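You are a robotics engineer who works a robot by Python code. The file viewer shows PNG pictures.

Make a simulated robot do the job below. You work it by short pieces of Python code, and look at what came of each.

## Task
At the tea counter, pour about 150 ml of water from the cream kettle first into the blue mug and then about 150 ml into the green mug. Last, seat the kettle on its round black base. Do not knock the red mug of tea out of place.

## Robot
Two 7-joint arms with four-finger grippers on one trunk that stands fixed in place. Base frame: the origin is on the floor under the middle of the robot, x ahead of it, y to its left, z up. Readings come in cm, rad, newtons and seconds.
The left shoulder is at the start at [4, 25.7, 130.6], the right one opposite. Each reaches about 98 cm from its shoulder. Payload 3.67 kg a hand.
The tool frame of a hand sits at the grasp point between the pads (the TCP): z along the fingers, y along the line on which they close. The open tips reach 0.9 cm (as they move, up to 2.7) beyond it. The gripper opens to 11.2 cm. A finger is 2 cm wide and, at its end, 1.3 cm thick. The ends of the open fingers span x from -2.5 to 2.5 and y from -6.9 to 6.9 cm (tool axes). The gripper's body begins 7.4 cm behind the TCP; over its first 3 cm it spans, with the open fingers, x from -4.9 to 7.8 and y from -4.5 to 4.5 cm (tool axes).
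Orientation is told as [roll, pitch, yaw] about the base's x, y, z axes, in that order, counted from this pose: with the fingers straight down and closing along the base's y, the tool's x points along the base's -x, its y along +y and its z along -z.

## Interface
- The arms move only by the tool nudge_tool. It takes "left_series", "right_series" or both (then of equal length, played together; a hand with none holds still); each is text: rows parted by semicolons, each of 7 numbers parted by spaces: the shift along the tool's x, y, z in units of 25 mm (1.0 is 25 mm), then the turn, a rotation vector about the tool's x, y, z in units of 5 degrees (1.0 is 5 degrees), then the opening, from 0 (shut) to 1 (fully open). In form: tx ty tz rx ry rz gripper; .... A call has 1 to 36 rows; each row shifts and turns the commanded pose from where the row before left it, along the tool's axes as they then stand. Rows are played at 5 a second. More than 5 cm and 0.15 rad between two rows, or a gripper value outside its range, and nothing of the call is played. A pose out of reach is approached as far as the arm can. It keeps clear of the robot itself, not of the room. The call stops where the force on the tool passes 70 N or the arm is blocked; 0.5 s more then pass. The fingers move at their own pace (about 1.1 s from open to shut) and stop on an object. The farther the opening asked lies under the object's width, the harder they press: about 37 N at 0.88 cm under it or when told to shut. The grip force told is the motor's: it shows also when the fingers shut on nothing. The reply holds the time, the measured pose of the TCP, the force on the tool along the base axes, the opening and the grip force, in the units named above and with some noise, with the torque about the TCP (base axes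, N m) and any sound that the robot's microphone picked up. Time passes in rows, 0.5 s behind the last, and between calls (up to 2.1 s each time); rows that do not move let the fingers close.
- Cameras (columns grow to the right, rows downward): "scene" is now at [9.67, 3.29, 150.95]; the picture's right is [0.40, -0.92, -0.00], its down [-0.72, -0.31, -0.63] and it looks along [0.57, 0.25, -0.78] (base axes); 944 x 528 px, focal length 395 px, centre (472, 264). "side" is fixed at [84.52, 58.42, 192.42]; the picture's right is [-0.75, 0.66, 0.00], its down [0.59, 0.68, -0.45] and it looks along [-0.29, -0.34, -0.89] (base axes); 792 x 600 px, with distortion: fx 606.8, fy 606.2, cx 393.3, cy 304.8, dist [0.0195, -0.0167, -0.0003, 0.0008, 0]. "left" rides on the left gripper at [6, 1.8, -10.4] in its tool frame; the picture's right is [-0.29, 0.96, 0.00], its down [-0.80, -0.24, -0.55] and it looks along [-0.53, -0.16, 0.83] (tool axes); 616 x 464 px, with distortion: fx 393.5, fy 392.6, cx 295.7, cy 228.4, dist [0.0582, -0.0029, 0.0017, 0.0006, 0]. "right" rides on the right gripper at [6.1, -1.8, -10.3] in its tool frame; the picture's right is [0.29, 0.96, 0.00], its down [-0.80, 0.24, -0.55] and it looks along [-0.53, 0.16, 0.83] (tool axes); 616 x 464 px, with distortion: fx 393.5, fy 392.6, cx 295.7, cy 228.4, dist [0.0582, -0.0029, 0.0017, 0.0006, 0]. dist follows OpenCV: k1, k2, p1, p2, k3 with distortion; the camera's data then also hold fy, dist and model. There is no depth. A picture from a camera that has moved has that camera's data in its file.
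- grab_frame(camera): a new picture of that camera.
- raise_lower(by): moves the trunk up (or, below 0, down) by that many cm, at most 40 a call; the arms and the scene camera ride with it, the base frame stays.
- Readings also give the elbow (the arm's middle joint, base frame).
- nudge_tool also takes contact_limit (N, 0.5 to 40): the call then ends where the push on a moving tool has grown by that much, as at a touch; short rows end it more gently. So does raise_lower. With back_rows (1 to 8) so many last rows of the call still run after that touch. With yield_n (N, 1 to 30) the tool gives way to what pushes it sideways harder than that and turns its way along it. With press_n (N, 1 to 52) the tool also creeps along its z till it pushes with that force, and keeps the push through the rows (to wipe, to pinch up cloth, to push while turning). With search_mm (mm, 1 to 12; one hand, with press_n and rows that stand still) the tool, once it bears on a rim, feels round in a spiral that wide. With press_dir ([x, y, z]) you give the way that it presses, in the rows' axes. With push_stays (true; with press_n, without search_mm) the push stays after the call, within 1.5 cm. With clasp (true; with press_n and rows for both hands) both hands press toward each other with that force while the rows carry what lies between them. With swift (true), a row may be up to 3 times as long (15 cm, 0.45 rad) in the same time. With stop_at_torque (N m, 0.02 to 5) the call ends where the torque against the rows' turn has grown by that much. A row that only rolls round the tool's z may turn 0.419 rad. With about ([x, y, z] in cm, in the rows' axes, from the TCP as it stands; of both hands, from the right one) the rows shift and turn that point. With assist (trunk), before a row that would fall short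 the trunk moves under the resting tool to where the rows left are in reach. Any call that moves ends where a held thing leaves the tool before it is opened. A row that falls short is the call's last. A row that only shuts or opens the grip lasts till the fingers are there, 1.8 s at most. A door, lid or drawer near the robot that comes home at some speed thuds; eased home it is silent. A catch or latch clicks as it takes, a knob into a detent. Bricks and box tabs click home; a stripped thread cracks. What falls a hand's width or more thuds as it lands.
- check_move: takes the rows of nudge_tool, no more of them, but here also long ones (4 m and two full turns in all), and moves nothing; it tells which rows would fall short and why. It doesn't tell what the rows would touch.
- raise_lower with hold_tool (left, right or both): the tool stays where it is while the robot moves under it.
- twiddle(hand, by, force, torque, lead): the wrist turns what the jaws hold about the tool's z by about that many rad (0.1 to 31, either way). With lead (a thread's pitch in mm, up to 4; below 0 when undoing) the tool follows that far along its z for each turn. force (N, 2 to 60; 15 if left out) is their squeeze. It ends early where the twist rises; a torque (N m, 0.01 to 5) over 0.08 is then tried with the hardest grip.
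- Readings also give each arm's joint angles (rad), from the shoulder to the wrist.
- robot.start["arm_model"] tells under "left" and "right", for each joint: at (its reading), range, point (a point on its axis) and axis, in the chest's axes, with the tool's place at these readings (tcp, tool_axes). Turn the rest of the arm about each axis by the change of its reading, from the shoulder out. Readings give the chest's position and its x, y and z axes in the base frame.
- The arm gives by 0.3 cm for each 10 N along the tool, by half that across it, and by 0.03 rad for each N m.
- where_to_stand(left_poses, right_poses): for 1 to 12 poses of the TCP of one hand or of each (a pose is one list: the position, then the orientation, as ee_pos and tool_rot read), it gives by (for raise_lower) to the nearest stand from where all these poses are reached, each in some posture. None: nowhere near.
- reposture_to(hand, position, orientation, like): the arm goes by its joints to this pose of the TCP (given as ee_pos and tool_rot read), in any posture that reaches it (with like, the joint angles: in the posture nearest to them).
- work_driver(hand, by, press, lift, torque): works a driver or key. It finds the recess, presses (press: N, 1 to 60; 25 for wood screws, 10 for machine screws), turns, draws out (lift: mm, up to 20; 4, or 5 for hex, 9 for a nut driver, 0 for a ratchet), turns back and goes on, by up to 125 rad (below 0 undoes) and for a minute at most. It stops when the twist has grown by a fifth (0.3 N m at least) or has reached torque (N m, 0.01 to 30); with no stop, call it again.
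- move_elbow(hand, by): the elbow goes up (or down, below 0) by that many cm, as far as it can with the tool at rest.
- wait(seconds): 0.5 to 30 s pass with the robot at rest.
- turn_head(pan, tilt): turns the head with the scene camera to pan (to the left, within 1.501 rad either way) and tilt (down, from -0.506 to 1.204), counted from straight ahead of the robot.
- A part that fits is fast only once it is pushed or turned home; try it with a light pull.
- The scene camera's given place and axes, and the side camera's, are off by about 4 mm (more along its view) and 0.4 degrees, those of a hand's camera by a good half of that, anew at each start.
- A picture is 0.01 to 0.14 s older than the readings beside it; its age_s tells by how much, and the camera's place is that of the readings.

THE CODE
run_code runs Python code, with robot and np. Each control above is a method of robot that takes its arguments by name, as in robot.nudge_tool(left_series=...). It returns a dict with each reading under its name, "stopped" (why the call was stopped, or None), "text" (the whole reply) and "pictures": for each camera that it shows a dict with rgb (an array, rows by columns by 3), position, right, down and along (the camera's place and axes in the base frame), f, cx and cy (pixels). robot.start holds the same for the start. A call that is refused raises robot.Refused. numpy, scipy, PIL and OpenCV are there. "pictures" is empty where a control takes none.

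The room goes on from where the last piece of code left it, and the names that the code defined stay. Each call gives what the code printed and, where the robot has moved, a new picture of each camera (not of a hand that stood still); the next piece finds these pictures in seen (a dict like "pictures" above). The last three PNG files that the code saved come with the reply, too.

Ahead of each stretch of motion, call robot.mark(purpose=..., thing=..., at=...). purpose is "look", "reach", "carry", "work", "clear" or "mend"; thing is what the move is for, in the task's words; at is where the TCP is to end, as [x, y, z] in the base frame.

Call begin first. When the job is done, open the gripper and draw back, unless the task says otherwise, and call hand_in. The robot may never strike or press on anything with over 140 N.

Request:
begin()

```text
The code runs in /workdir/runs/start0.
t: 0.0
left_ee_pos: [45.85, 41.21, 126.84]
left_tool_rot: [0.001, 0.0, 0.0]
left_wrist_force: [-0.5, -0.1, -0.2]
left_torque: [0.01, -0.01, -0.03]
left_opening: 11.18
left_grasp_force: 0.0
left_joint angles: [-0.117, 1.995, 0.372, 1.944, 2.047, -1.625, 0.49]
left_elbow: [9.0, 57.03, 145.74]
right_ee_pos: [50.54, -5.02, 124.74]
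right_tool_rot: [-0.003, 0.002, 0.001]
right_wrist_force: [-0.2, 0.3, 0.5]
right_torque: [0.03, -0.02, 0.01]
right_opening: 11.19
right_grasp_force: 0.0
right_joint angles: [1.588, 0.499, -1.196, 1.759, -1.482, 1.944, -1.861]
right_elbow: [36.16, -39.81, 132.16]
trunk travel left (down, up): [-42.6, 8.8]
chest position: [0.5, 0.18, 130.61]
chest axes: [[1.0, 0.0, -0.0041], [0.0, 1.0, -0.0014], [0.0041, 0.0014, 1.0]]
head pan, tilt: [0.412, 0.89]
at 0 s; pictures: scene, right, left, side
```

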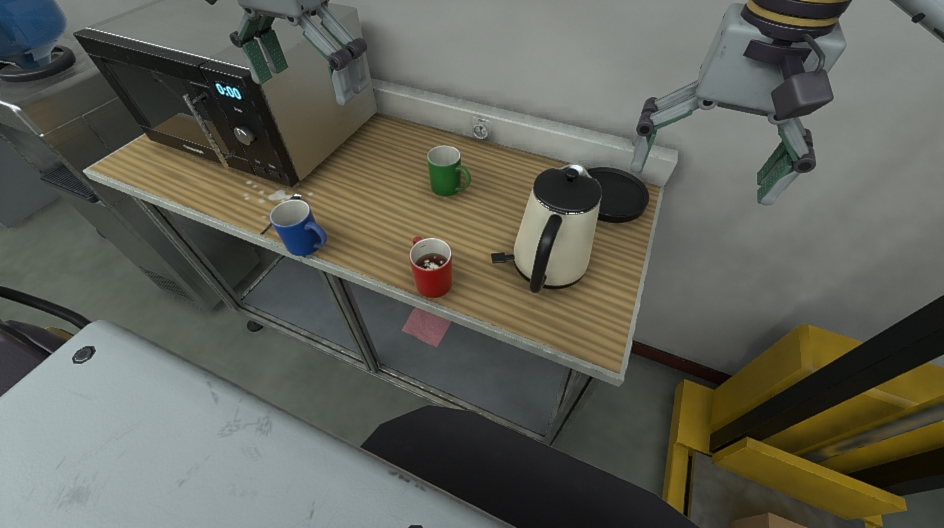

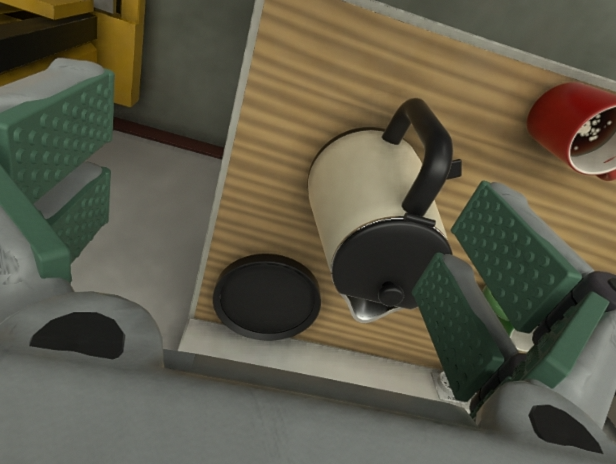

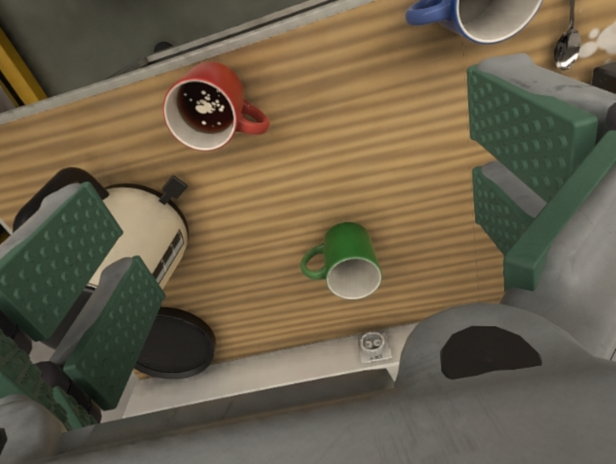

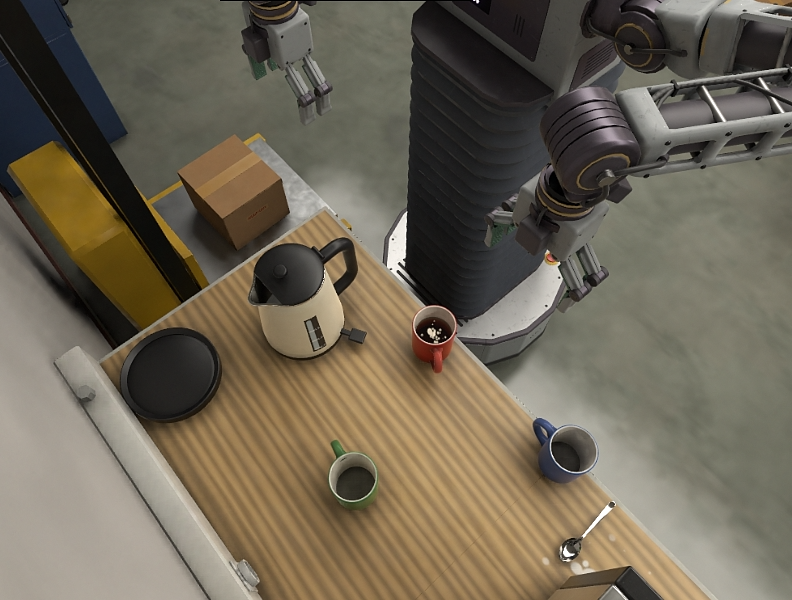

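```python
import numpy as np, cv2, json
from PIL import Image
S=robot.start
print(S.keys())
P=S['pictures']
for k,v in P.items():
    print(k,{a:(b if a!='rgb' else b.shape) for a,b in v.items()})
    Image.fromarray(v['rgb']).save(f'{k}0.png')
print(S['arm_model'])
def crop(p,box,name,s=4):
    im=Image.fromarray(p['rgb']).crop(box); im=im.resize((im.width*s,im.height*s),Image.BICUBIC); im.save(name)
crop(P['scene'],(480,140,680,310),'a.png',5)
crop(P['side'],(220,215,400,385),'b.png',5)
crop(P['right'],(280,80,490,340),'c.png',4)
```

```text
dict_keys(['stopped', 'text', 't', 'left_ee_pos', 'left_tool_rot', 'left_wrist_force', 'left_torque', 'left_opening', 'left_grasp_force', 'left_joint angles', 'left_elbow', 'right_ee_pos', 'right_tool_rot', 'right_wrist_force', 'right_torque', 'right_opening', 'right_grasp_force', 'right_joint angles', 'right_elbow', 'trunk travel left (down, up)', 'chest position', 'chest axes', 'head pan, tilt', 'pictures', 'arm_model'])
scene {'position': array([  9.67,   3.29, 150.95]), 'right': array([ 4.005e-01, -9.163e-01, -4.000e-04]), 'down': array([-0.7151, -0.3123, -0.6254]), 'along': array([ 0.573 ,  0.2508, -0.7803]), 'f': 394.8, 'cx': 472.0, 'cy': 264.0, 'age_s': 0.013, 'rgb': (528, 944, 3)}
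right {'position': array([ 44.39,  -6.88, 135.28]), 'right': array([-0.2888,  0.9574, -0.0011]), 'down': array([0.7982, 0.2414, 0.552 ]), 'along': array([ 0.5288,  0.1585, -0.8338]), 'f': 393.5, 'cx': 295.7, 'cy': 228.4, 'fy': 392.6, 'dist': array([ 0.0582, -0.0029,  0.0017,  0.0006,  0.    ]), 'model': 'radial', 'age_s': 0.043, 'rgb': (464, 616, 3)}
left {'position': array([ 39.88,  42.82, 137.27]), 'right': array([ 0.2876,  0.9577, -0.0023]), 'down': array([ 0.7986, -0.2385,  0.5525]), 'along': array([ 0.5287, -0.1607, -0.8335]), 'f': 393.5, 'cx': 295.7, 'cy': 228.4, 'fy': 392.6, 'dist': array([ 0.0582, -0.0029,  0.0017,  0.0006,  0.    ]), 'model': 'radial', 'age_s': 0.043, 'rgb': (464, 616, 3)}
side {'position': array([ 84.52,  58.42, 192.42]), 'right': array([-0.7548,  0.656 ,  0.    ]), 'down': array([ 0.5869,  0.6753, -0.4467]), 'along': array([-0.293 , -0.3372, -0.8947]), 'f': 606.8, 'cx': 393.3, 'cy': 304.8, 'fy': 606.2, 'dist': array([ 0.0195, -0.0167, -0.0003,  0.0008,  0.    ]), 'model': 'radial', 'age_s': 0.035, 'rgb': (600, 792, 3)}
{'left': {'at': [-0.11676, 1.99439, 0.37123, 1.9436, 2.04762, -1.62403, 0.49096], 'range': [[-1.15192, 2.96706], [-0.40143, 2.56563], [-2.56563, 2.56563], [0.03491, 2.51327], [-2.86234, 2.86234], [-2.00713, 2.00713], [-3.00197, 3.00197]], 'point': [[3.46, 17.92, 0.13], [3.46, 25.47, 0.14], [3.95, 35.08, 4.46], [8.2, 57.01, 15.26], [20.72, 53.55, 17.52], [44.64, 40.76, 19.12], [44.68, 40.77, 13.62]], 'axis': [[0.0, -1.0, -0.0014], [0.9937, 0.0002, -0.1124], [-0.0462, -0.9111, -0.4097], [0.265, 0.3843, -0.8844], [-0.8802, 0.4709, -0.0591], [-0.4715, -0.8819, -0.0054], [-0.0077, -0.002, 1.0]], 'slides': [False, False, False, False, False, False, False], 'tcp': [44.81, 40.8, -3.03], 'tool_axes': [[-1.0, 0.0, -0.0077], [-0.0001, 1.0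, 0.002], [0.0077, 0.002, -1.0]]}, 'right': {'at': [1.58912, 0.49847, -1.19485, 1.75982, -1.48091, 1.9436, -1.86052], 'range': [[-1.15192, 2.96706], [-0.40143, 2.56563], [-2.56563, 2.56563], [0.03491, 2.51327], [-2.86234, 2.86234], [-2.00713, 2.00713], [-3.00197, 3.00197]], 'point': [[3.46, -18.29, 0.08], [3.46, -25.84, 0.07], [12.72, -30.88, 0.27], [35.73, -40.0, 1.96], [42.16, -29.62, 6.95], [49.32, -5.4, 16.95], [49.36, -5.39, 11.45]], 'axis': [[0.0, -1.0, -0.0014], [0.0224, 0.0014, -0.9997], [0.8781, -0.4781, 0.019], [-0.1963, -0.3237, 0.9256], [0.2636, 0.8918, 0.3678], [-0.9582, 0.2859, -0.0064], [0.0072, 0.0019, -1.0]], 'slides': [False, False, False, False, False, False, False], 'tcp': [49.48, -5.36, -5.2], 'tool_axes': [[-1.0, 0.0002, -0.0072], [0.0002, 1.0, 0.0019], [0.0072, 0.0019, -1.0]]}}
at 0 s; pictures: a.png, b.png, c.png
```

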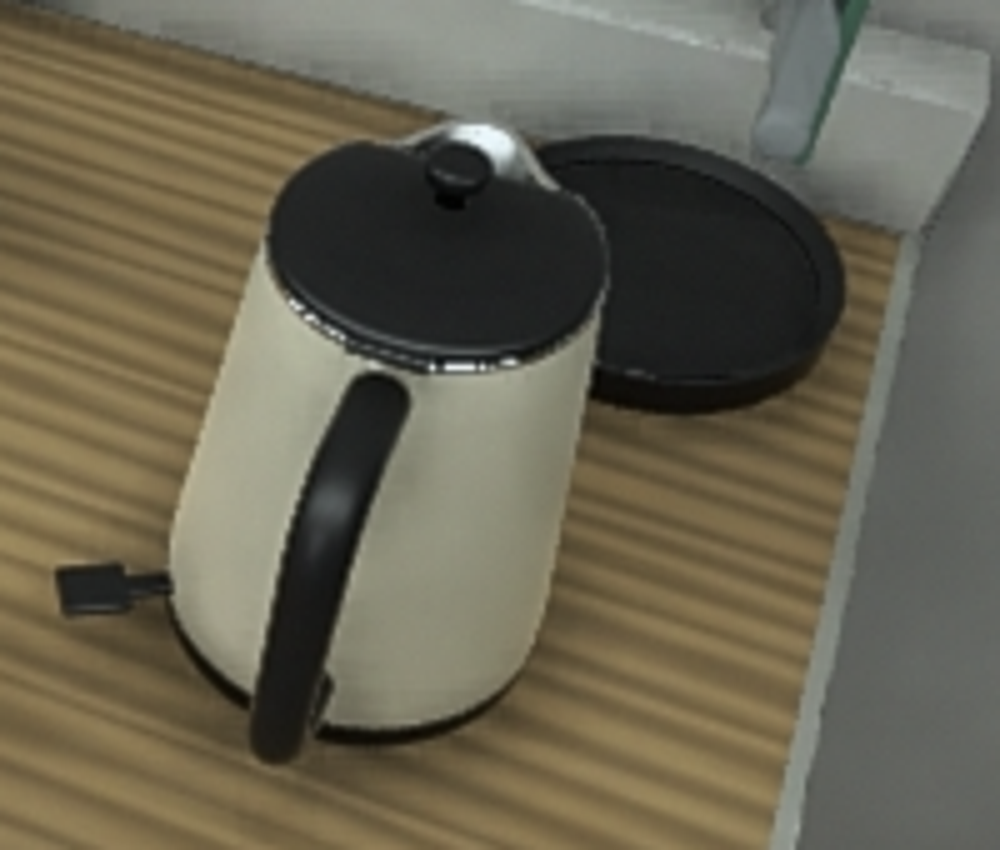

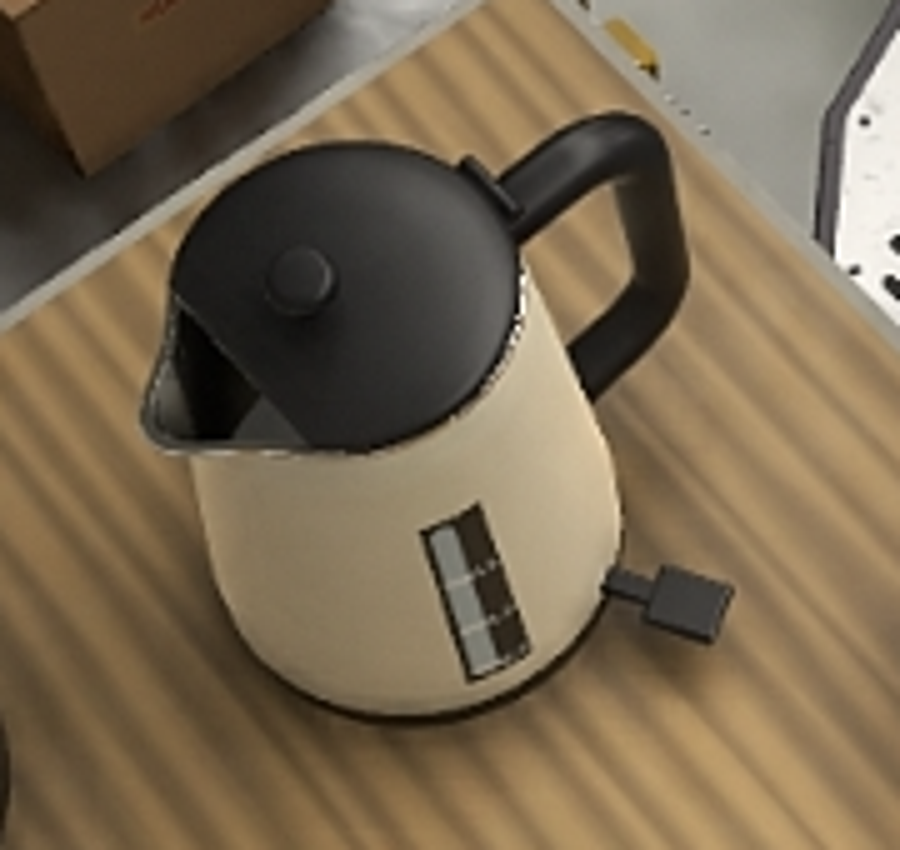

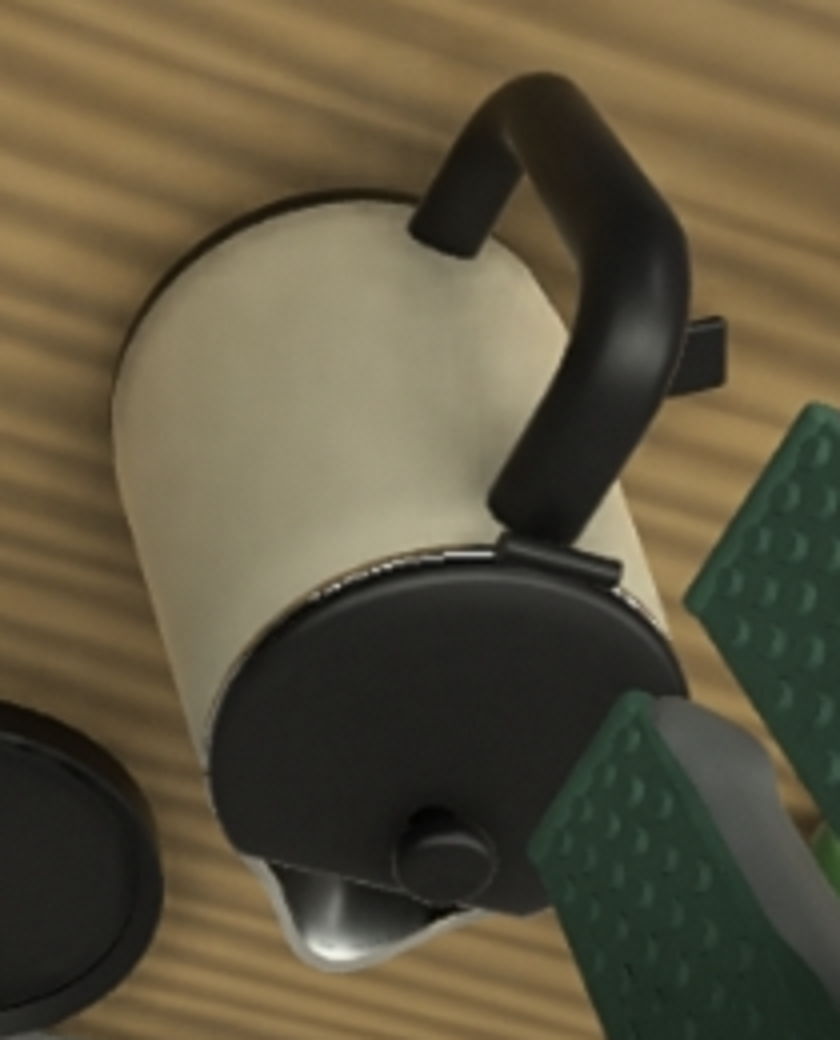

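```python
def ray(p,uv):
    uv=np.array(uv,float)
    if 'dist' in p:
        K=np.array([[p['f'],0,p['cx']],[0,p['fy'],p['cy']],[0,0,1.]])
        x,y=cv2.undistortPoints(uv.reshape(1,1,2),K,np.array(p['dist'],float)).ravel()
    else: x,y=(uv[0]-p['cx'])/p['f'],(uv[1]-p['cy'])/p['f']
    d=x*np.array(p['right'])+y*np.array(p['down'])+np.array(p['along'])
    return np.array(p['position'],float),d/np.linalg.norm(d)
def proj(p,X):
    X=np.atleast_2d(np.array(X,float))-p['position']
    c=np.stack([X@p['right'],X@p['down'],X@p['along']],1)
    x=c[:,0]/c[:,2];y=c[:,1]/c[:,2]
    if 'dist' in p:
        k1,k2,p1,p2,k3=p['dist'];r2=x*x+y*y;m=1+k1*r2+k2*r2*r2+k3*r2**3
        x,y=x*m+2*p1*x*y+p2*(r2+2*x*x),y*m+p1*(r2+2*y*y)+2*p2*x*y
    return np.stack([x*p['f']+p['cx'],y*p.get('fy',p['f'])+p['cy']],1)
def tri(obs):
    A=np.zeros((3,3));b=np.zeros(3)
    for p,uv in obs:
        o,d=ray(p,uv);M=np.eye(3)-np.outer(d,d);A+=M;b+=M@o
    X=np.linalg.solve(A,b)
    return X.round(2),[ (proj(p,X)[0]-uv).round(1).tolist() for p,uv in obs]
def onz(p,uv,z):
    o,d=ray(p,uv);return o+d*(z-o[2])/d[2]
sc,sd,rc,lc=P['scene'],P['side'],P['right'],P['left']
def A(x,y):return (sc,(480+x/5-.5,140+y/5-.5))
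def B(x,y):return (sd,(220+x/5-.5,215+y/5-.5))
def C(x,y):return (rc,(280+x/4-.5,80+y/4-.5))
print('knob',tri([A(457,164),B(299,279),C(445,862)]))
print('spout',tri([A(484,124),B(149,440),C(328,970)]))
print('lever',tri([A(92,588),B(689,603),(lc,(174,187))]))
print('table corner near',tri([(sc,(623,378)),(sd,(327,207))]))
print('table corner far',tri([(sc,(663,187)),(sd,(101,358)),(rc,(188,319))]))
print('green rim',tri([(sc,(444,156)),(sd,(353,476)),(lc,(353,278))]))
print('red rim',tri([(sc,(431,253)),(sd,(434,325)),(lc,(200,115))]))
print('blue rim',tri([(sc,(290,213)),(sd,(574,448))]))
def multi(lst,name,s=5):
    ims=[]
    for p,box in lst:
        im=Image.fromarray(p['rgb']).crop(box); ims.append(im.resize((im.width*s,im.height*s),Image.BICUBIC))
    W=sum(i.width for i in ims);H=max(i.height for i in ims);o=Image.new('RGB',(W,H));x=0
    for i in ims:o.paste(i,(x,0));x+=i.width
    o.save(name)
multi([(sc,(410,130,490,210)),(sd,(315,430,395,520)),(lc,(290,210,400,310))],'a.png',5)
multi([(sc,(255,185,340,270)),(sd,(525,410,610,495)),(lc,(400,0,550,70))],'b.png',5)
multi([(sd,(110,320,230,430)),(rc,(205,245,330,350)),(sc,(580,160,660,230))],'c.png',5)
```

```text
knob (array([ 66.66,   9.54, 107.56]), [[0.4, 1.4], [-1.5, -0.2], [3.3, 1.3]])
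spout (array([ 73.29,   9.64, 104.79]), [[0.6, 0.5], [-1.5, -0.1], [2.8, -0.3]])
lever (array([59.57, 19.29, 88.15]), [[-0.0, 0.1], [-0.4, -0.9], [1.5, -0.1]])
table corner near (array([44.91, -9.33, 85.38]), [[-2.2, 0.3], [-1.5, -0.9]])
table corner far (array([98.57, -9.63, 86.3 ]), [[-0.1, 0.2], [-3.1, -1.4], [3.1, -1.5]])
green rim (array([77.17, 40.07, 95.09]), [[-0.7, 0.9], [-1.0, -0.9], [1.1, 1.2]])
red rim (array([49.81, 29.24, 95.18]), [[-0.5, 0.6], [-0.6, -1.2], [2.1, 1.1]])
blue rim (array([47.82, 60.  , 95.42]), [[-0.3, -0.0], [-0.4, -0.0]])
at 0 s; pictures: a.png, b.png, c.png
```

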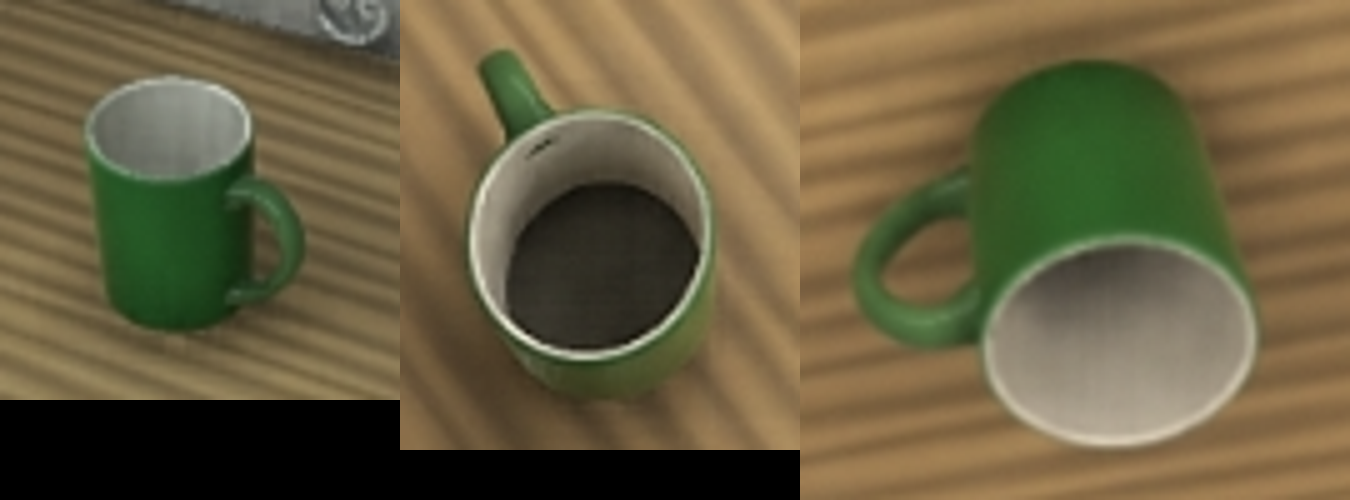

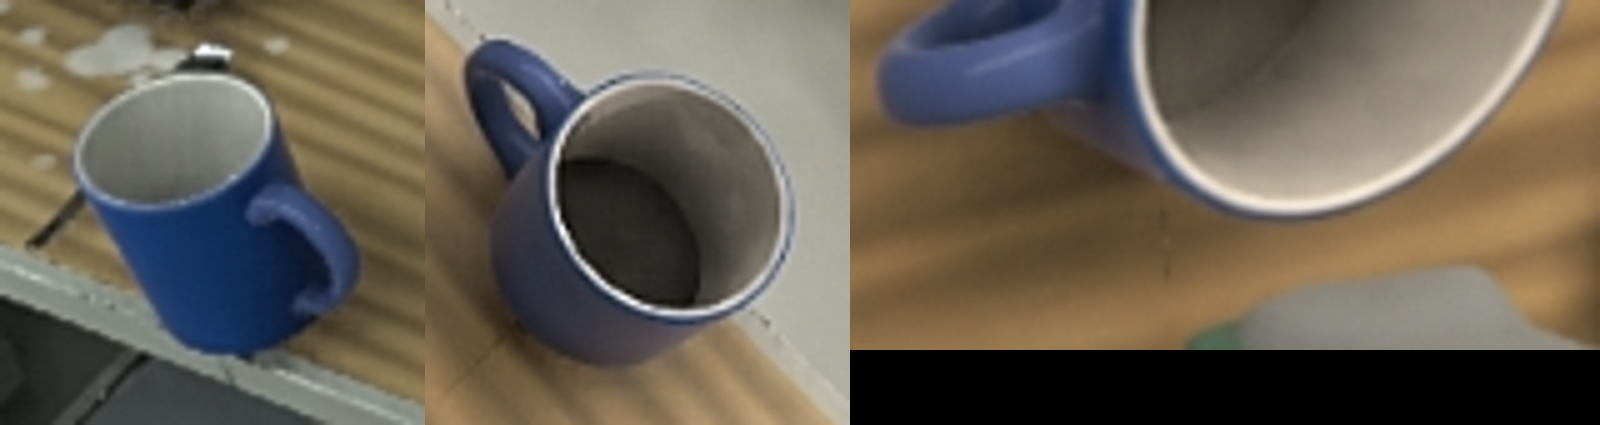

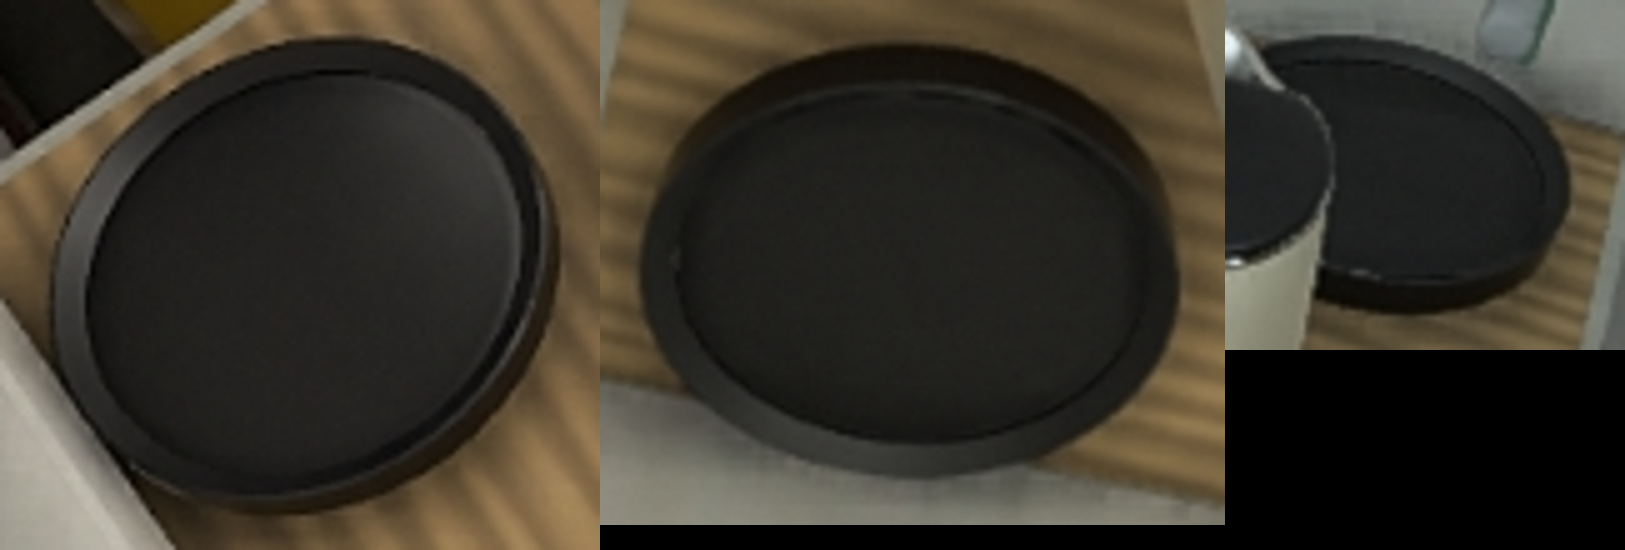

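```python
from scipy.spatial.transform import Rotation as Rot
from scipy.optimize import least_squares
R0=np.diag([-1.,1,-1])
def Rof(rpy):return Rot.from_euler('xyz',rpy).as_matrix()@R0
def rpyof(R):return Rot.from_matrix(R@R0.T).as_euler('xyz')
Rr=Rof(S['right_tool_rot']);pr=np.array(S['right_ee_pos'])
for uv in [(484,181),(452,230),(527,333),(580,278),(437,254),(412,292),(457,399),(503,362)]:
    o,d=ray(rc,uv);o=Rr.T@(o-pr);d=Rr.T@d;print(uv,(o+d*(5.6-o[1])/d[1]).round(2))
def cv(off,s,pts,dx=0):return [(off[0]+(x-dx)/s-.5,off[1]+y/s-.5) for x,y in pts]
circ={
'green':{'scene':cv((410,130),5,[(86,135),(110,93),(170,76),(228,92),(253,128),(230,165),(168,183),(110,168)]),
  'side':cv((315,430),5,[(467,240),(497,152),(595,108),(680,145),(716,228),(682,320),(585,364),(505,328)],400),
  'left':cv((290,210),5,[(982,345),(1030,268),(1130,235),(1220,265),(1259,335),(1215,415),(1115,447),(1020,415)],800)},
'blue':{'scene':cv((255,185),5,[(73,160),(110,100),(195,72),(255,85),(277,125),(235,185),(150,211),(92,195)]),
  'side':cv((525,410),5,[(545,180),(575,103),(655,71),(750,108),(795,215),(765,290),(680,323),(585,278)],425),
  'left':cv((400,0),5,[(1128,50),(1150,145),(1210,203),(1290,222),(1400,187),(1500,105),(1560,20)],850)},
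'base':{'side':cv((110,320),5,[(52,300),(70,215),(130,128),(220,62),(330,36),(420,52),(490,105),(540,235),(510,335),(450,410),(360,473),(260,497),(170,480)]),
  'right':cv((205,245),5,[(641,275),(690,385),(790,452),(920,477),(1050,450),(1140,380),(1179,280),(1130,165),(1030,105),(915,85),(790,108),(700,165)],600),
  'scene':cv((580,160),5,[(1270,42),(1340,35),(1430,55),(1520,105),(1570,180),(1530,250),(1450,277),(1370,277)],1225)},
'lid':{'scene':cv((480,140),5,[(268,235),(290,175),(350,142),(609,260),(580,325),(520,357),(450,362),(330,328),(285,285)]),
  'side':cv((220,215),5,[(172,280),(200,205),(270,153),(350,141),(430,160),(520,270),(500,355),(440,420),(360,452)]),
  'right':cv((280,80),4,[(210,770),(235,670),(320,598),(440,560),(640,618),(685,690),(228,835)])},
'foot':{'scene':cv((480,140),5,[(172,625),(200,668),(245,708),(330,741),(390,742),(450,727),(495,700)]),
  'side':cv((220,215),5,[(270,680),(330,714),(400,726),(480,713),(550,675),(600,615)]),
  'right':cv((280,80),4,[(125,345),(160,280),(220,225),(290,194),(350,187),(410,193)])}}
pts={'knob':{'scene':A(457,164)[1],'side':B(299,279)[1],'right':C(445,862)[1]},
'spout':{'scene':A(484,124)[1],'side':B(149,440)[1],'right':C(328,970)[1]},
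'lever':{'scene':A(92,588)[1],'side':B(689,603)[1],'left':(174,187)},
'lidc1':{'side':B(174,293)[1],'right':C(238,853)[1]},
'lidc2':{'side':B(314,450)[1],'right':C(522,916)[1]},
'h1':{'side':B(466,162)[1],'right':C(502,545)[1]},
'h2':{'side':B(517,215)[1],'right':C(620,572)[1]}}
cams=['scene','side','right','left']
c0={'green':[77,40,95,4],'blue':[47.8,60,95.4,4],'base':[89,1,88,9],'lid':[65,9.6,105,6],'foot':[65,9.6,86.5,7.5]}
p0={k:tri([(P[c],u) for c,u in v.items()])[0] for k,v in pts.items()}
def adj(p,x):
    q=dict(p);R=Rot.from_rotvec(x[3:]).as_matrix()
    q['position']=p['position']+x[:3]
    for k in('right','down','along'):q[k]=R@p[k]
    return q
def unpack(x):
    cs={c:adj(P[c],x[6*i:6*i+6]) for i,c in enumerate(cams)};n=24
    cc={k:x[n+4*i:n+4*i+4] for i,k in enumerate(c0)};n+=4*len(c0)
    pp={k:x[n+3*i:n+3*i+3] for i,k in enumerate(p0)}
    return cs,cc,pp
def cres(p,c,u):
    X=onz(p,u,c[2]);v=X[:2]-c[:2];r=np.linalg.norm(v);v/=r
    Y=np.r_[c[:2]+v*c[3],c[2]];a,b=proj(p,[Y,Y+0.01*np.array([-v[1],v[0],0])]);t=(b-a)/np.linalg.norm(b-a)
    e=np.array(u)-a;return t[0]*e[1]-t[1]*e[0]
def res(x):
    cs,cc,pp=unpack(x);r=[]
    for i,c in enumerate(cams):
        k=1 if i<2 else .6
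        r+=list(x[6*i:6*i+3]/(.35*k))+list(x[6*i+3:6*i+6]/(.005*k))
    for k,v in circ.items():
        for c,us in v.items(): r+=[cres(cs[c],cc[k],u)/.5 for u in us]
    for k,v in pts.items():
        for c,u in v.items(): r+=list((proj(cs[c],pp[k])[0]-u)/.7)
    return np.array(r)
x0=np.r_[np.zeros(24),np.concatenate(list(c0.values())),np.concatenate(list(p0.values()))]
so=least_squares(res,x0,loss='soft_l1');CS,CC,PP=unpack(so.x);XC=so.x[:24].reshape(4,6)
print(np.sqrt(np.mean(so.fun**2)));print(XC.round(4))
for k in CC:print(k,CC[k].round(2))
for k in PP:print(k,PP[k].round(2))
```

```text
(484, 181) [2.33 5.6  0.99]
(452, 230) [0.33 5.6  1.02]
(527, 333) [ 0.62  5.6  -3.85]
(580, 278) [ 2.47  5.6  -3.88]
(437, 254) [-0.77  5.6   1.01]
(412, 292) [-2.79  5.6   1.07]
(457, 399) [-2.56  5.6  -3.61]
(503, 362) [-0.44  5.6  -3.91]
0.864779717154551
[[ 6.000e-02 -2.830e-02 -8.630e-02 -9.800e-03  1.900e-03  4.500e-03]
 [ 2.189e-01 -1.284e-01  7.510e-02  3.000e-04 -2.000e-04  2.200e-03]
 [-1.594e-01  5.050e-02  8.860e-02  6.000e-04 -1.000e-03  2.000e-04]
 [ 3.950e-02  4.500e-03 -8.390e-02  1.500e-03 -1.000e-04 -5.000e-04]]
green [77.43 40.04 94.61  3.91]
blue [47.76 59.86 94.57  3.98]
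base [90.42  2.07 87.5   8.84]
lid [ 65.52   9.37 104.87   5.89]
foot [65.49  9.39 85.52  7.82]
knob [ 66.77   9.44 107.35]
spout [ 73.47   9.58 104.64]
lever [59.76 18.96 87.48]
lidc1 [ 69.89   5.62 104.96]
lidc2 [ 69.73  13.51 105.04]
h1 [ 59.36   8.03 104.97]
h2 [ 59.27  10.87 104.98]
at 0 s; pictures: none, as the robot has not moved
```

```python
def rect(p,o,u,v,ur,vr,s=30):
    U,V=np.meshgrid(np.arange(ur[0],ur[1],1/s),np.arange(vr[1],vr[0],-1/s))
    X=np.array(o)+U[...,None]*np.array(u)+V[...,None]*np.array(v)
    uv=proj(p,X.reshape(-1,3)).reshape(*U.shape,2).astype(np.float32)
    im=cv2.remap(p['rgb'],uv[...,0],uv[...,1],cv2.INTER_CUBIC)
    im=(255*(im/255.)**.7).astype(np.uint8)
    ov=im.copy()
    for a in range(int(np.ceil(ur[0])),int(ur[1])+1):
        if a%2==0:
            x=int((a-ur[0])*s);cv2.line(ov,(x,0),(x,im.shape[0]),(0,255,255),1);cv2.putText(im,str(a),(x+2,12),0,.45,(255,0,0),1);cv2.putText(ov,str(a),(x+2,12),0,.45,(255,0,0),1)
    for a in range(int(np.ceil(vr[0])),int(vr[1])+1):
        if a%2==0:
            y=int((vr[1]-a)*s);cv2.line(ov,(0,y),(im.shape[1],y),(0,255,255),1);cv2.putText(im,str(a),(2,y-2),0,.45,(255,0,0),1);cv2.putText(ov,str(a),(2,y-2),0,.45,(255,0,0),1)
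    return cv2.addWeighted(im,.7,ov,.3,0)
ims=[rect(CS[c],[0,9.3,0],[1,0,0],[0,0,1],(48,64),(85,108)) for c in('side','right','left')]
Image.fromarray(np.hstack(ims)).save('a.png')
ims=[rect(CS[c],[52.5,0,0],[0,1,0],[0,0,1],(3,16),(85,112)) for c in('scene',)]
Image.fromarray(np.hstack(ims)).save('b.png')
ims=[rect(CS[c],[0,0,85.3],[1,0,0],[0,1,0],(35,105),(-15,100),8) for c in('side','scene')]
Image.fromarray(np.hstack(ims)).save('c.png')
```

```text
at 0 s; pictures: a.png, b.png, c.png
```

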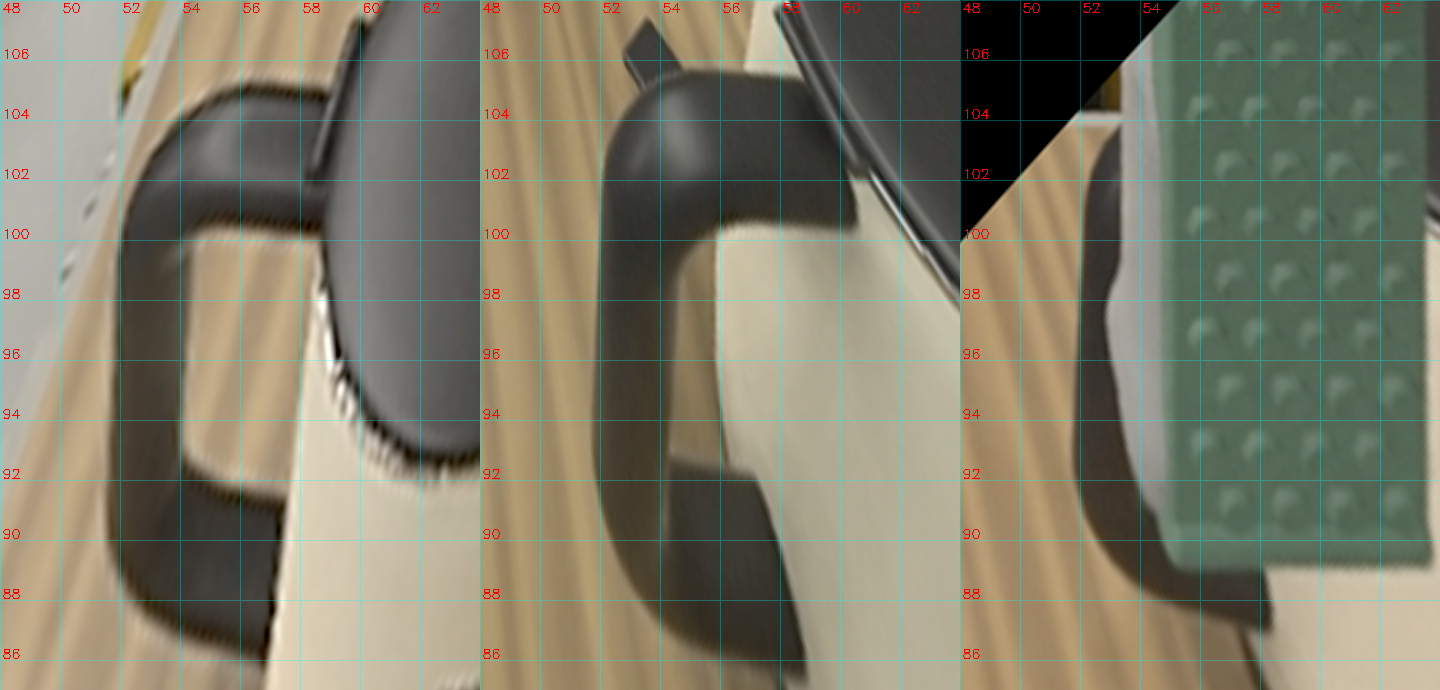

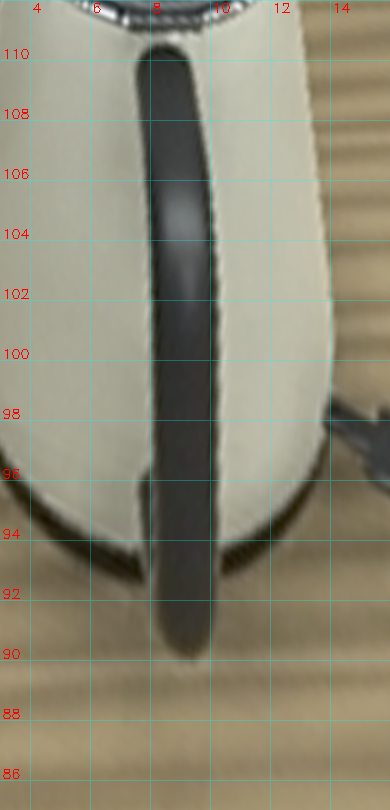

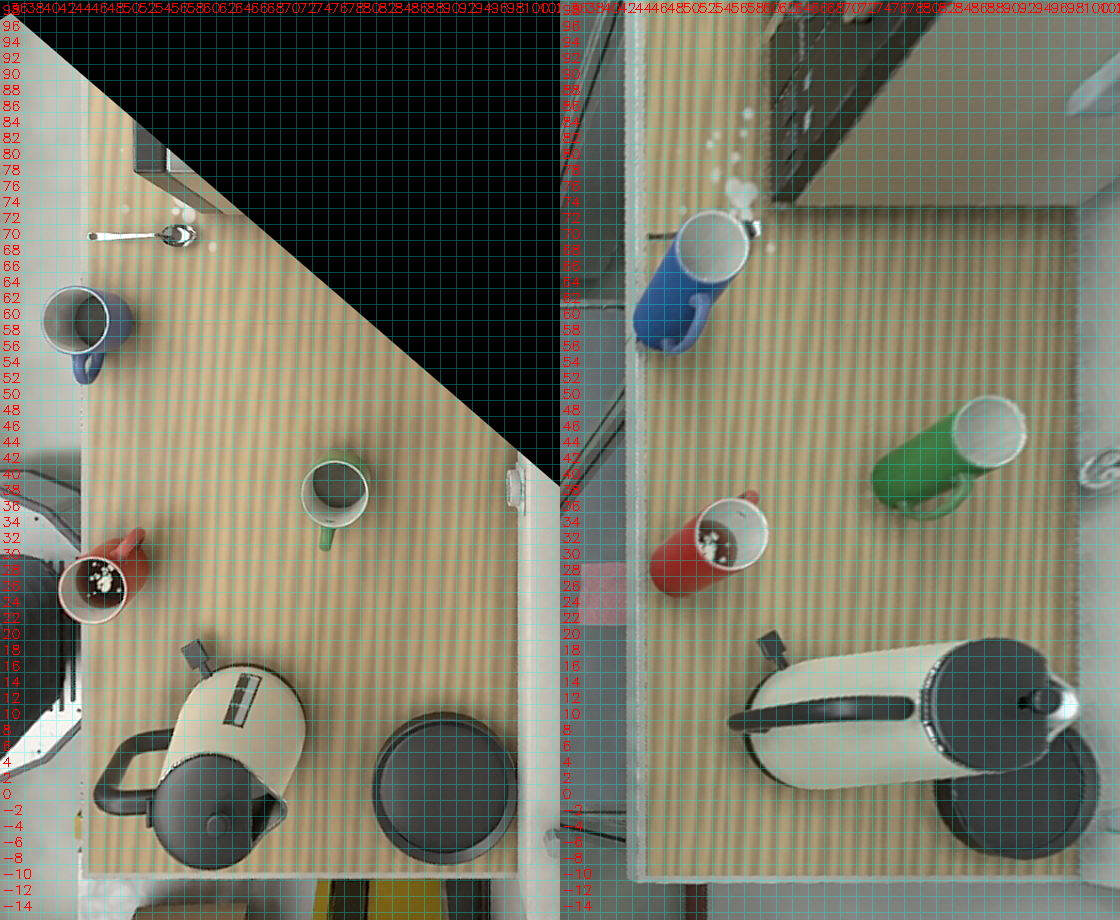

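```python
fr=[robot.grab_frame(camera='side')['pictures']['side'] for i in range(8)]
av=dict(CS['side']);av['rgb']=np.mean([f['rgb'] for f in fr],0).astype(np.uint8);side_av0=av
g=dict(av);g['rgb']=(255*(av['rgb']/255.)**.6).astype(np.uint8)
crop(g,(240,260,340,365),'a.png',9)
crop(lc,(130,200,210,300),'b.png',8)
for uv in [B(262,400)[1],B(232,436)[1]]:
    for z in np.arange(86,100,1.):
        X=onz(CS['side'],uv,z);print(z,round(np.linalg.norm(X[:2]-[65.5,9.38]),2),round(7.7-(z-86)*1.8/19,2),end=' | ')
    print()
print(robot.start['text'])
```

```text
86.0 8.76 7.7 | 87.0 8.25 7.61 | 88.0 7.75 7.51 | 89.0 7.26 7.42 | 90.0 6.77 7.32 | 91.0 6.31 7.23 | 92.0 5.86 7.13 | 93.0 5.43 7.04 | 94.0 5.03 6.94 | 95.0 4.66 6.85 | 96.0 4.34 6.75 | 97.0 4.07 6.66 | 98.0 3.87 6.56 | 99.0 3.74 6.47 | 
86.0 8.68 7.7 | 87.0 8.24 7.61 | 88.0 7.81 7.51 | 89.0 7.39 7.42 | 90.0 7.0 7.32 | 91.0 6.63 7.23 | 92.0 6.29 7.13 | 93.0 5.98 7.04 | 94.0 5.71 6.94 | 95.0 5.48 6.85 | 96.0 5.3 6.75 | 97.0 5.17 6.66 | 98.0 5.11 6.56 | 99.0 5.1 6.47 | 
t: 0.0
left_ee_pos: [45.85, 41.21, 126.84]
left_tool_rot: [0.001, 0.0, 0.0]
left_wrist_force: [-0.5, -0.1, -0.2]
left_torque: [0.01, -0.01, -0.03]
left_opening: 11.18
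left_grasp_force: 0.0
left_joint angles: [-0.117, 1.995, 0.372, 1.944, 2.047, -1.625, 0.49]
left_elbow: [9.0, 57.03, 145.74]
right_ee_pos: [50.54, -5.02, 124.74]
right_tool_rot: [-0.003, 0.002, 0.001]
right_wrist_force: [-0.2, 0.3, 0.5]
right_torque: [0.03, -0.02, 0.01]
right_opening: 11.19
right_grasp_force: 0.0
right_joint angles: [1.588, 0.499, -1.196, 1.759, -1.482, 1.944, -1.861]
right_elbow: [36.16, -39.81, 132.16]
trunk travel left (down, up): [-42.6, 8.8]
chest position: [0.5, 0.18, 130.61]
chest axes: [[1.0, 0.0, -0.0041], [0.0, 1.0, -0.0014], [0.0041, 0.0014, 1.0]]
head pan, tilt: [0.412, 0.89]
at 0 s; pictures: a.png, b.png
```

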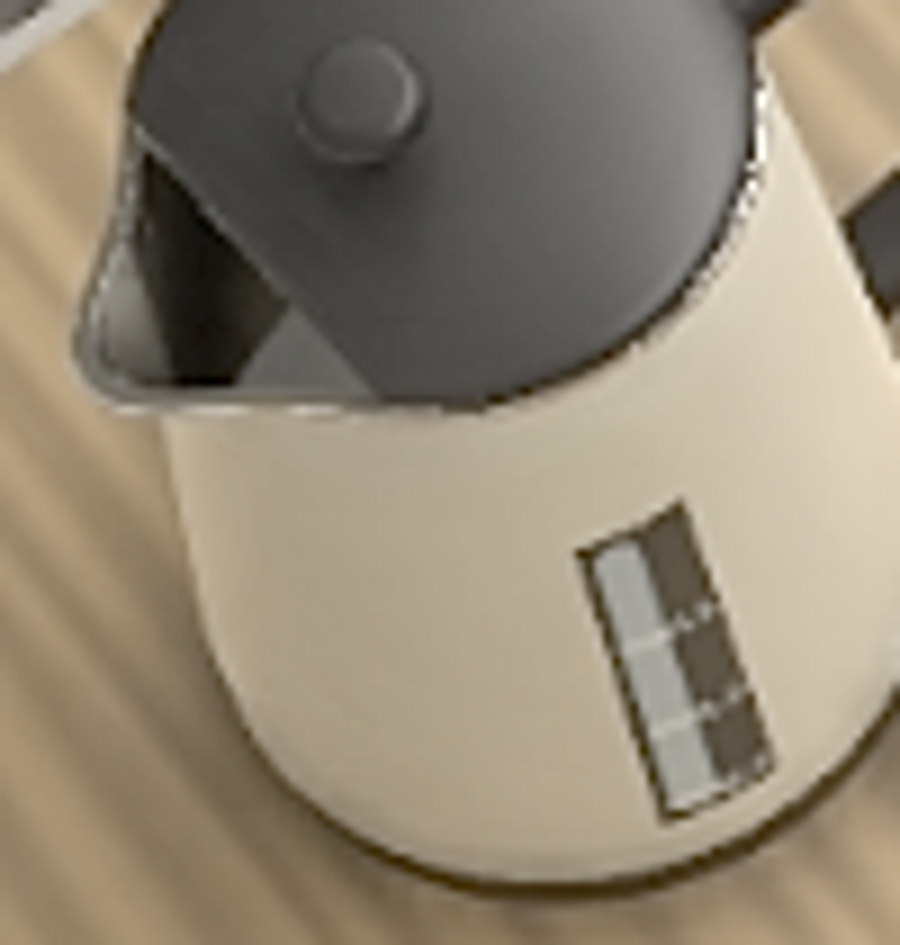

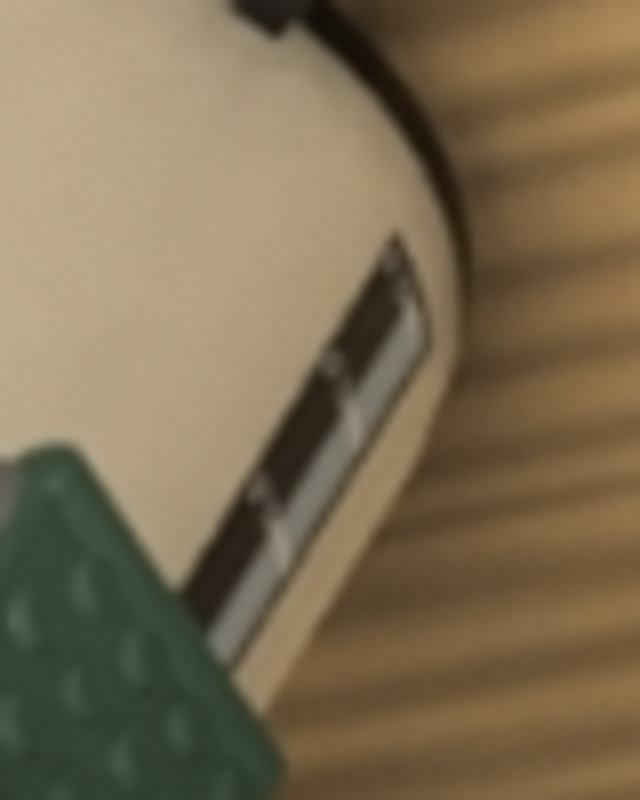

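```python
Rl=Rof(S['left_tool_rot']);pl=np.array(S['left_ee_pos'])
ims=[rect(CS['scene'],pr+Rr[:,0]*2.5,Rr[:,1],-Rr[:,2],(-11,11),(-4,24),28),rect(CS['side'],pl-Rl[:,0]*2.5,Rl[:,1],-Rl[:,2],(-11,11),(-4,24),28)]
Image.fromarray(np.hstack(ims)).save('a.png')
multi([(sd,(470,150,630,320)),(sc,(220,0,380,115))],'b.png',5)
AM=S['arm_model']['left']
def fk(q,st=S):
    R=np.eye(3);t=np.zeros(3);pts=[]
    for i in range(7):
        p=np.array(AM['point'][i]);a=np.array(AM['axis'][i]);a/=np.linalg.norm(a)
        pts.append(R@p+t)
        Ri=Rot.from_rotvec(a*(q[i]-AM['at'][i])).as_matrix()
        t=R@(p-Ri@p)+t;R=R@Ri
    Cx=np.array(st['chest axes']).T;c=np.array(st['chest position'])
    return Cx@(R@AM['tcp']+t)+c,Cx@R@np.array(AM['tool_axes']).T,[Cx@p+c for p in pts]
q0=np.array(S['left_joint angles']);print(fk(q0)[:2])
rng=np.array(AM['range'])
def ik(p,R,q):
    def f(x):
        a,b,_=fk(x);return np.r_[(a-p),20*Rot.from_matrix(b@R.T).as_rotvec(),0.05*(x-q)]
    s=least_squares(f,np.clip(q,rng[:,0]+1e-3,rng[:,1]-1e-3),bounds=(rng[:,0],rng[:,1]));return s.x,np.linalg.norm(s.fun[:6])
# retained volume model
gx,gy,gz=np.meshgrid(np.arange(-8,8,.15),np.arange(-8,8,.15),np.arange(.8,19.6,.15),indexing='ij')
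ins=np.hypot(gx,gy)<7.5-gz*1.8/19.5
GX,GZ=gx[ins],gz[ins]
def Vret(th,lip=(7.8,19.4)):
    t=np.radians(th);return (( -(GX-lip[0])*np.sin(t)+(GZ-lip[1])*np.cos(t))<0).sum()*.15**3
for th in range(45,95,5):print(th,round(Vret(th)),round(Vret(th,(5.8,19.4))))
```

```text
(array([ 45.28398208,  40.97294239, 127.35965327]), array([[-1.00003108,  0.00157093,  0.00334642],
       [ 0.00165744,  0.99999916,  0.00227458],
       [-0.00334263,  0.00228055, -1.00003284]]))
45 1602 1870
50 1387 1705
55 1119 1500
60 857 1251
65 620 1003
70 412 771
75 239 558
80 105 366
85 20 202
90 0 80
at 0 s; pictures: a.png, b.png
```

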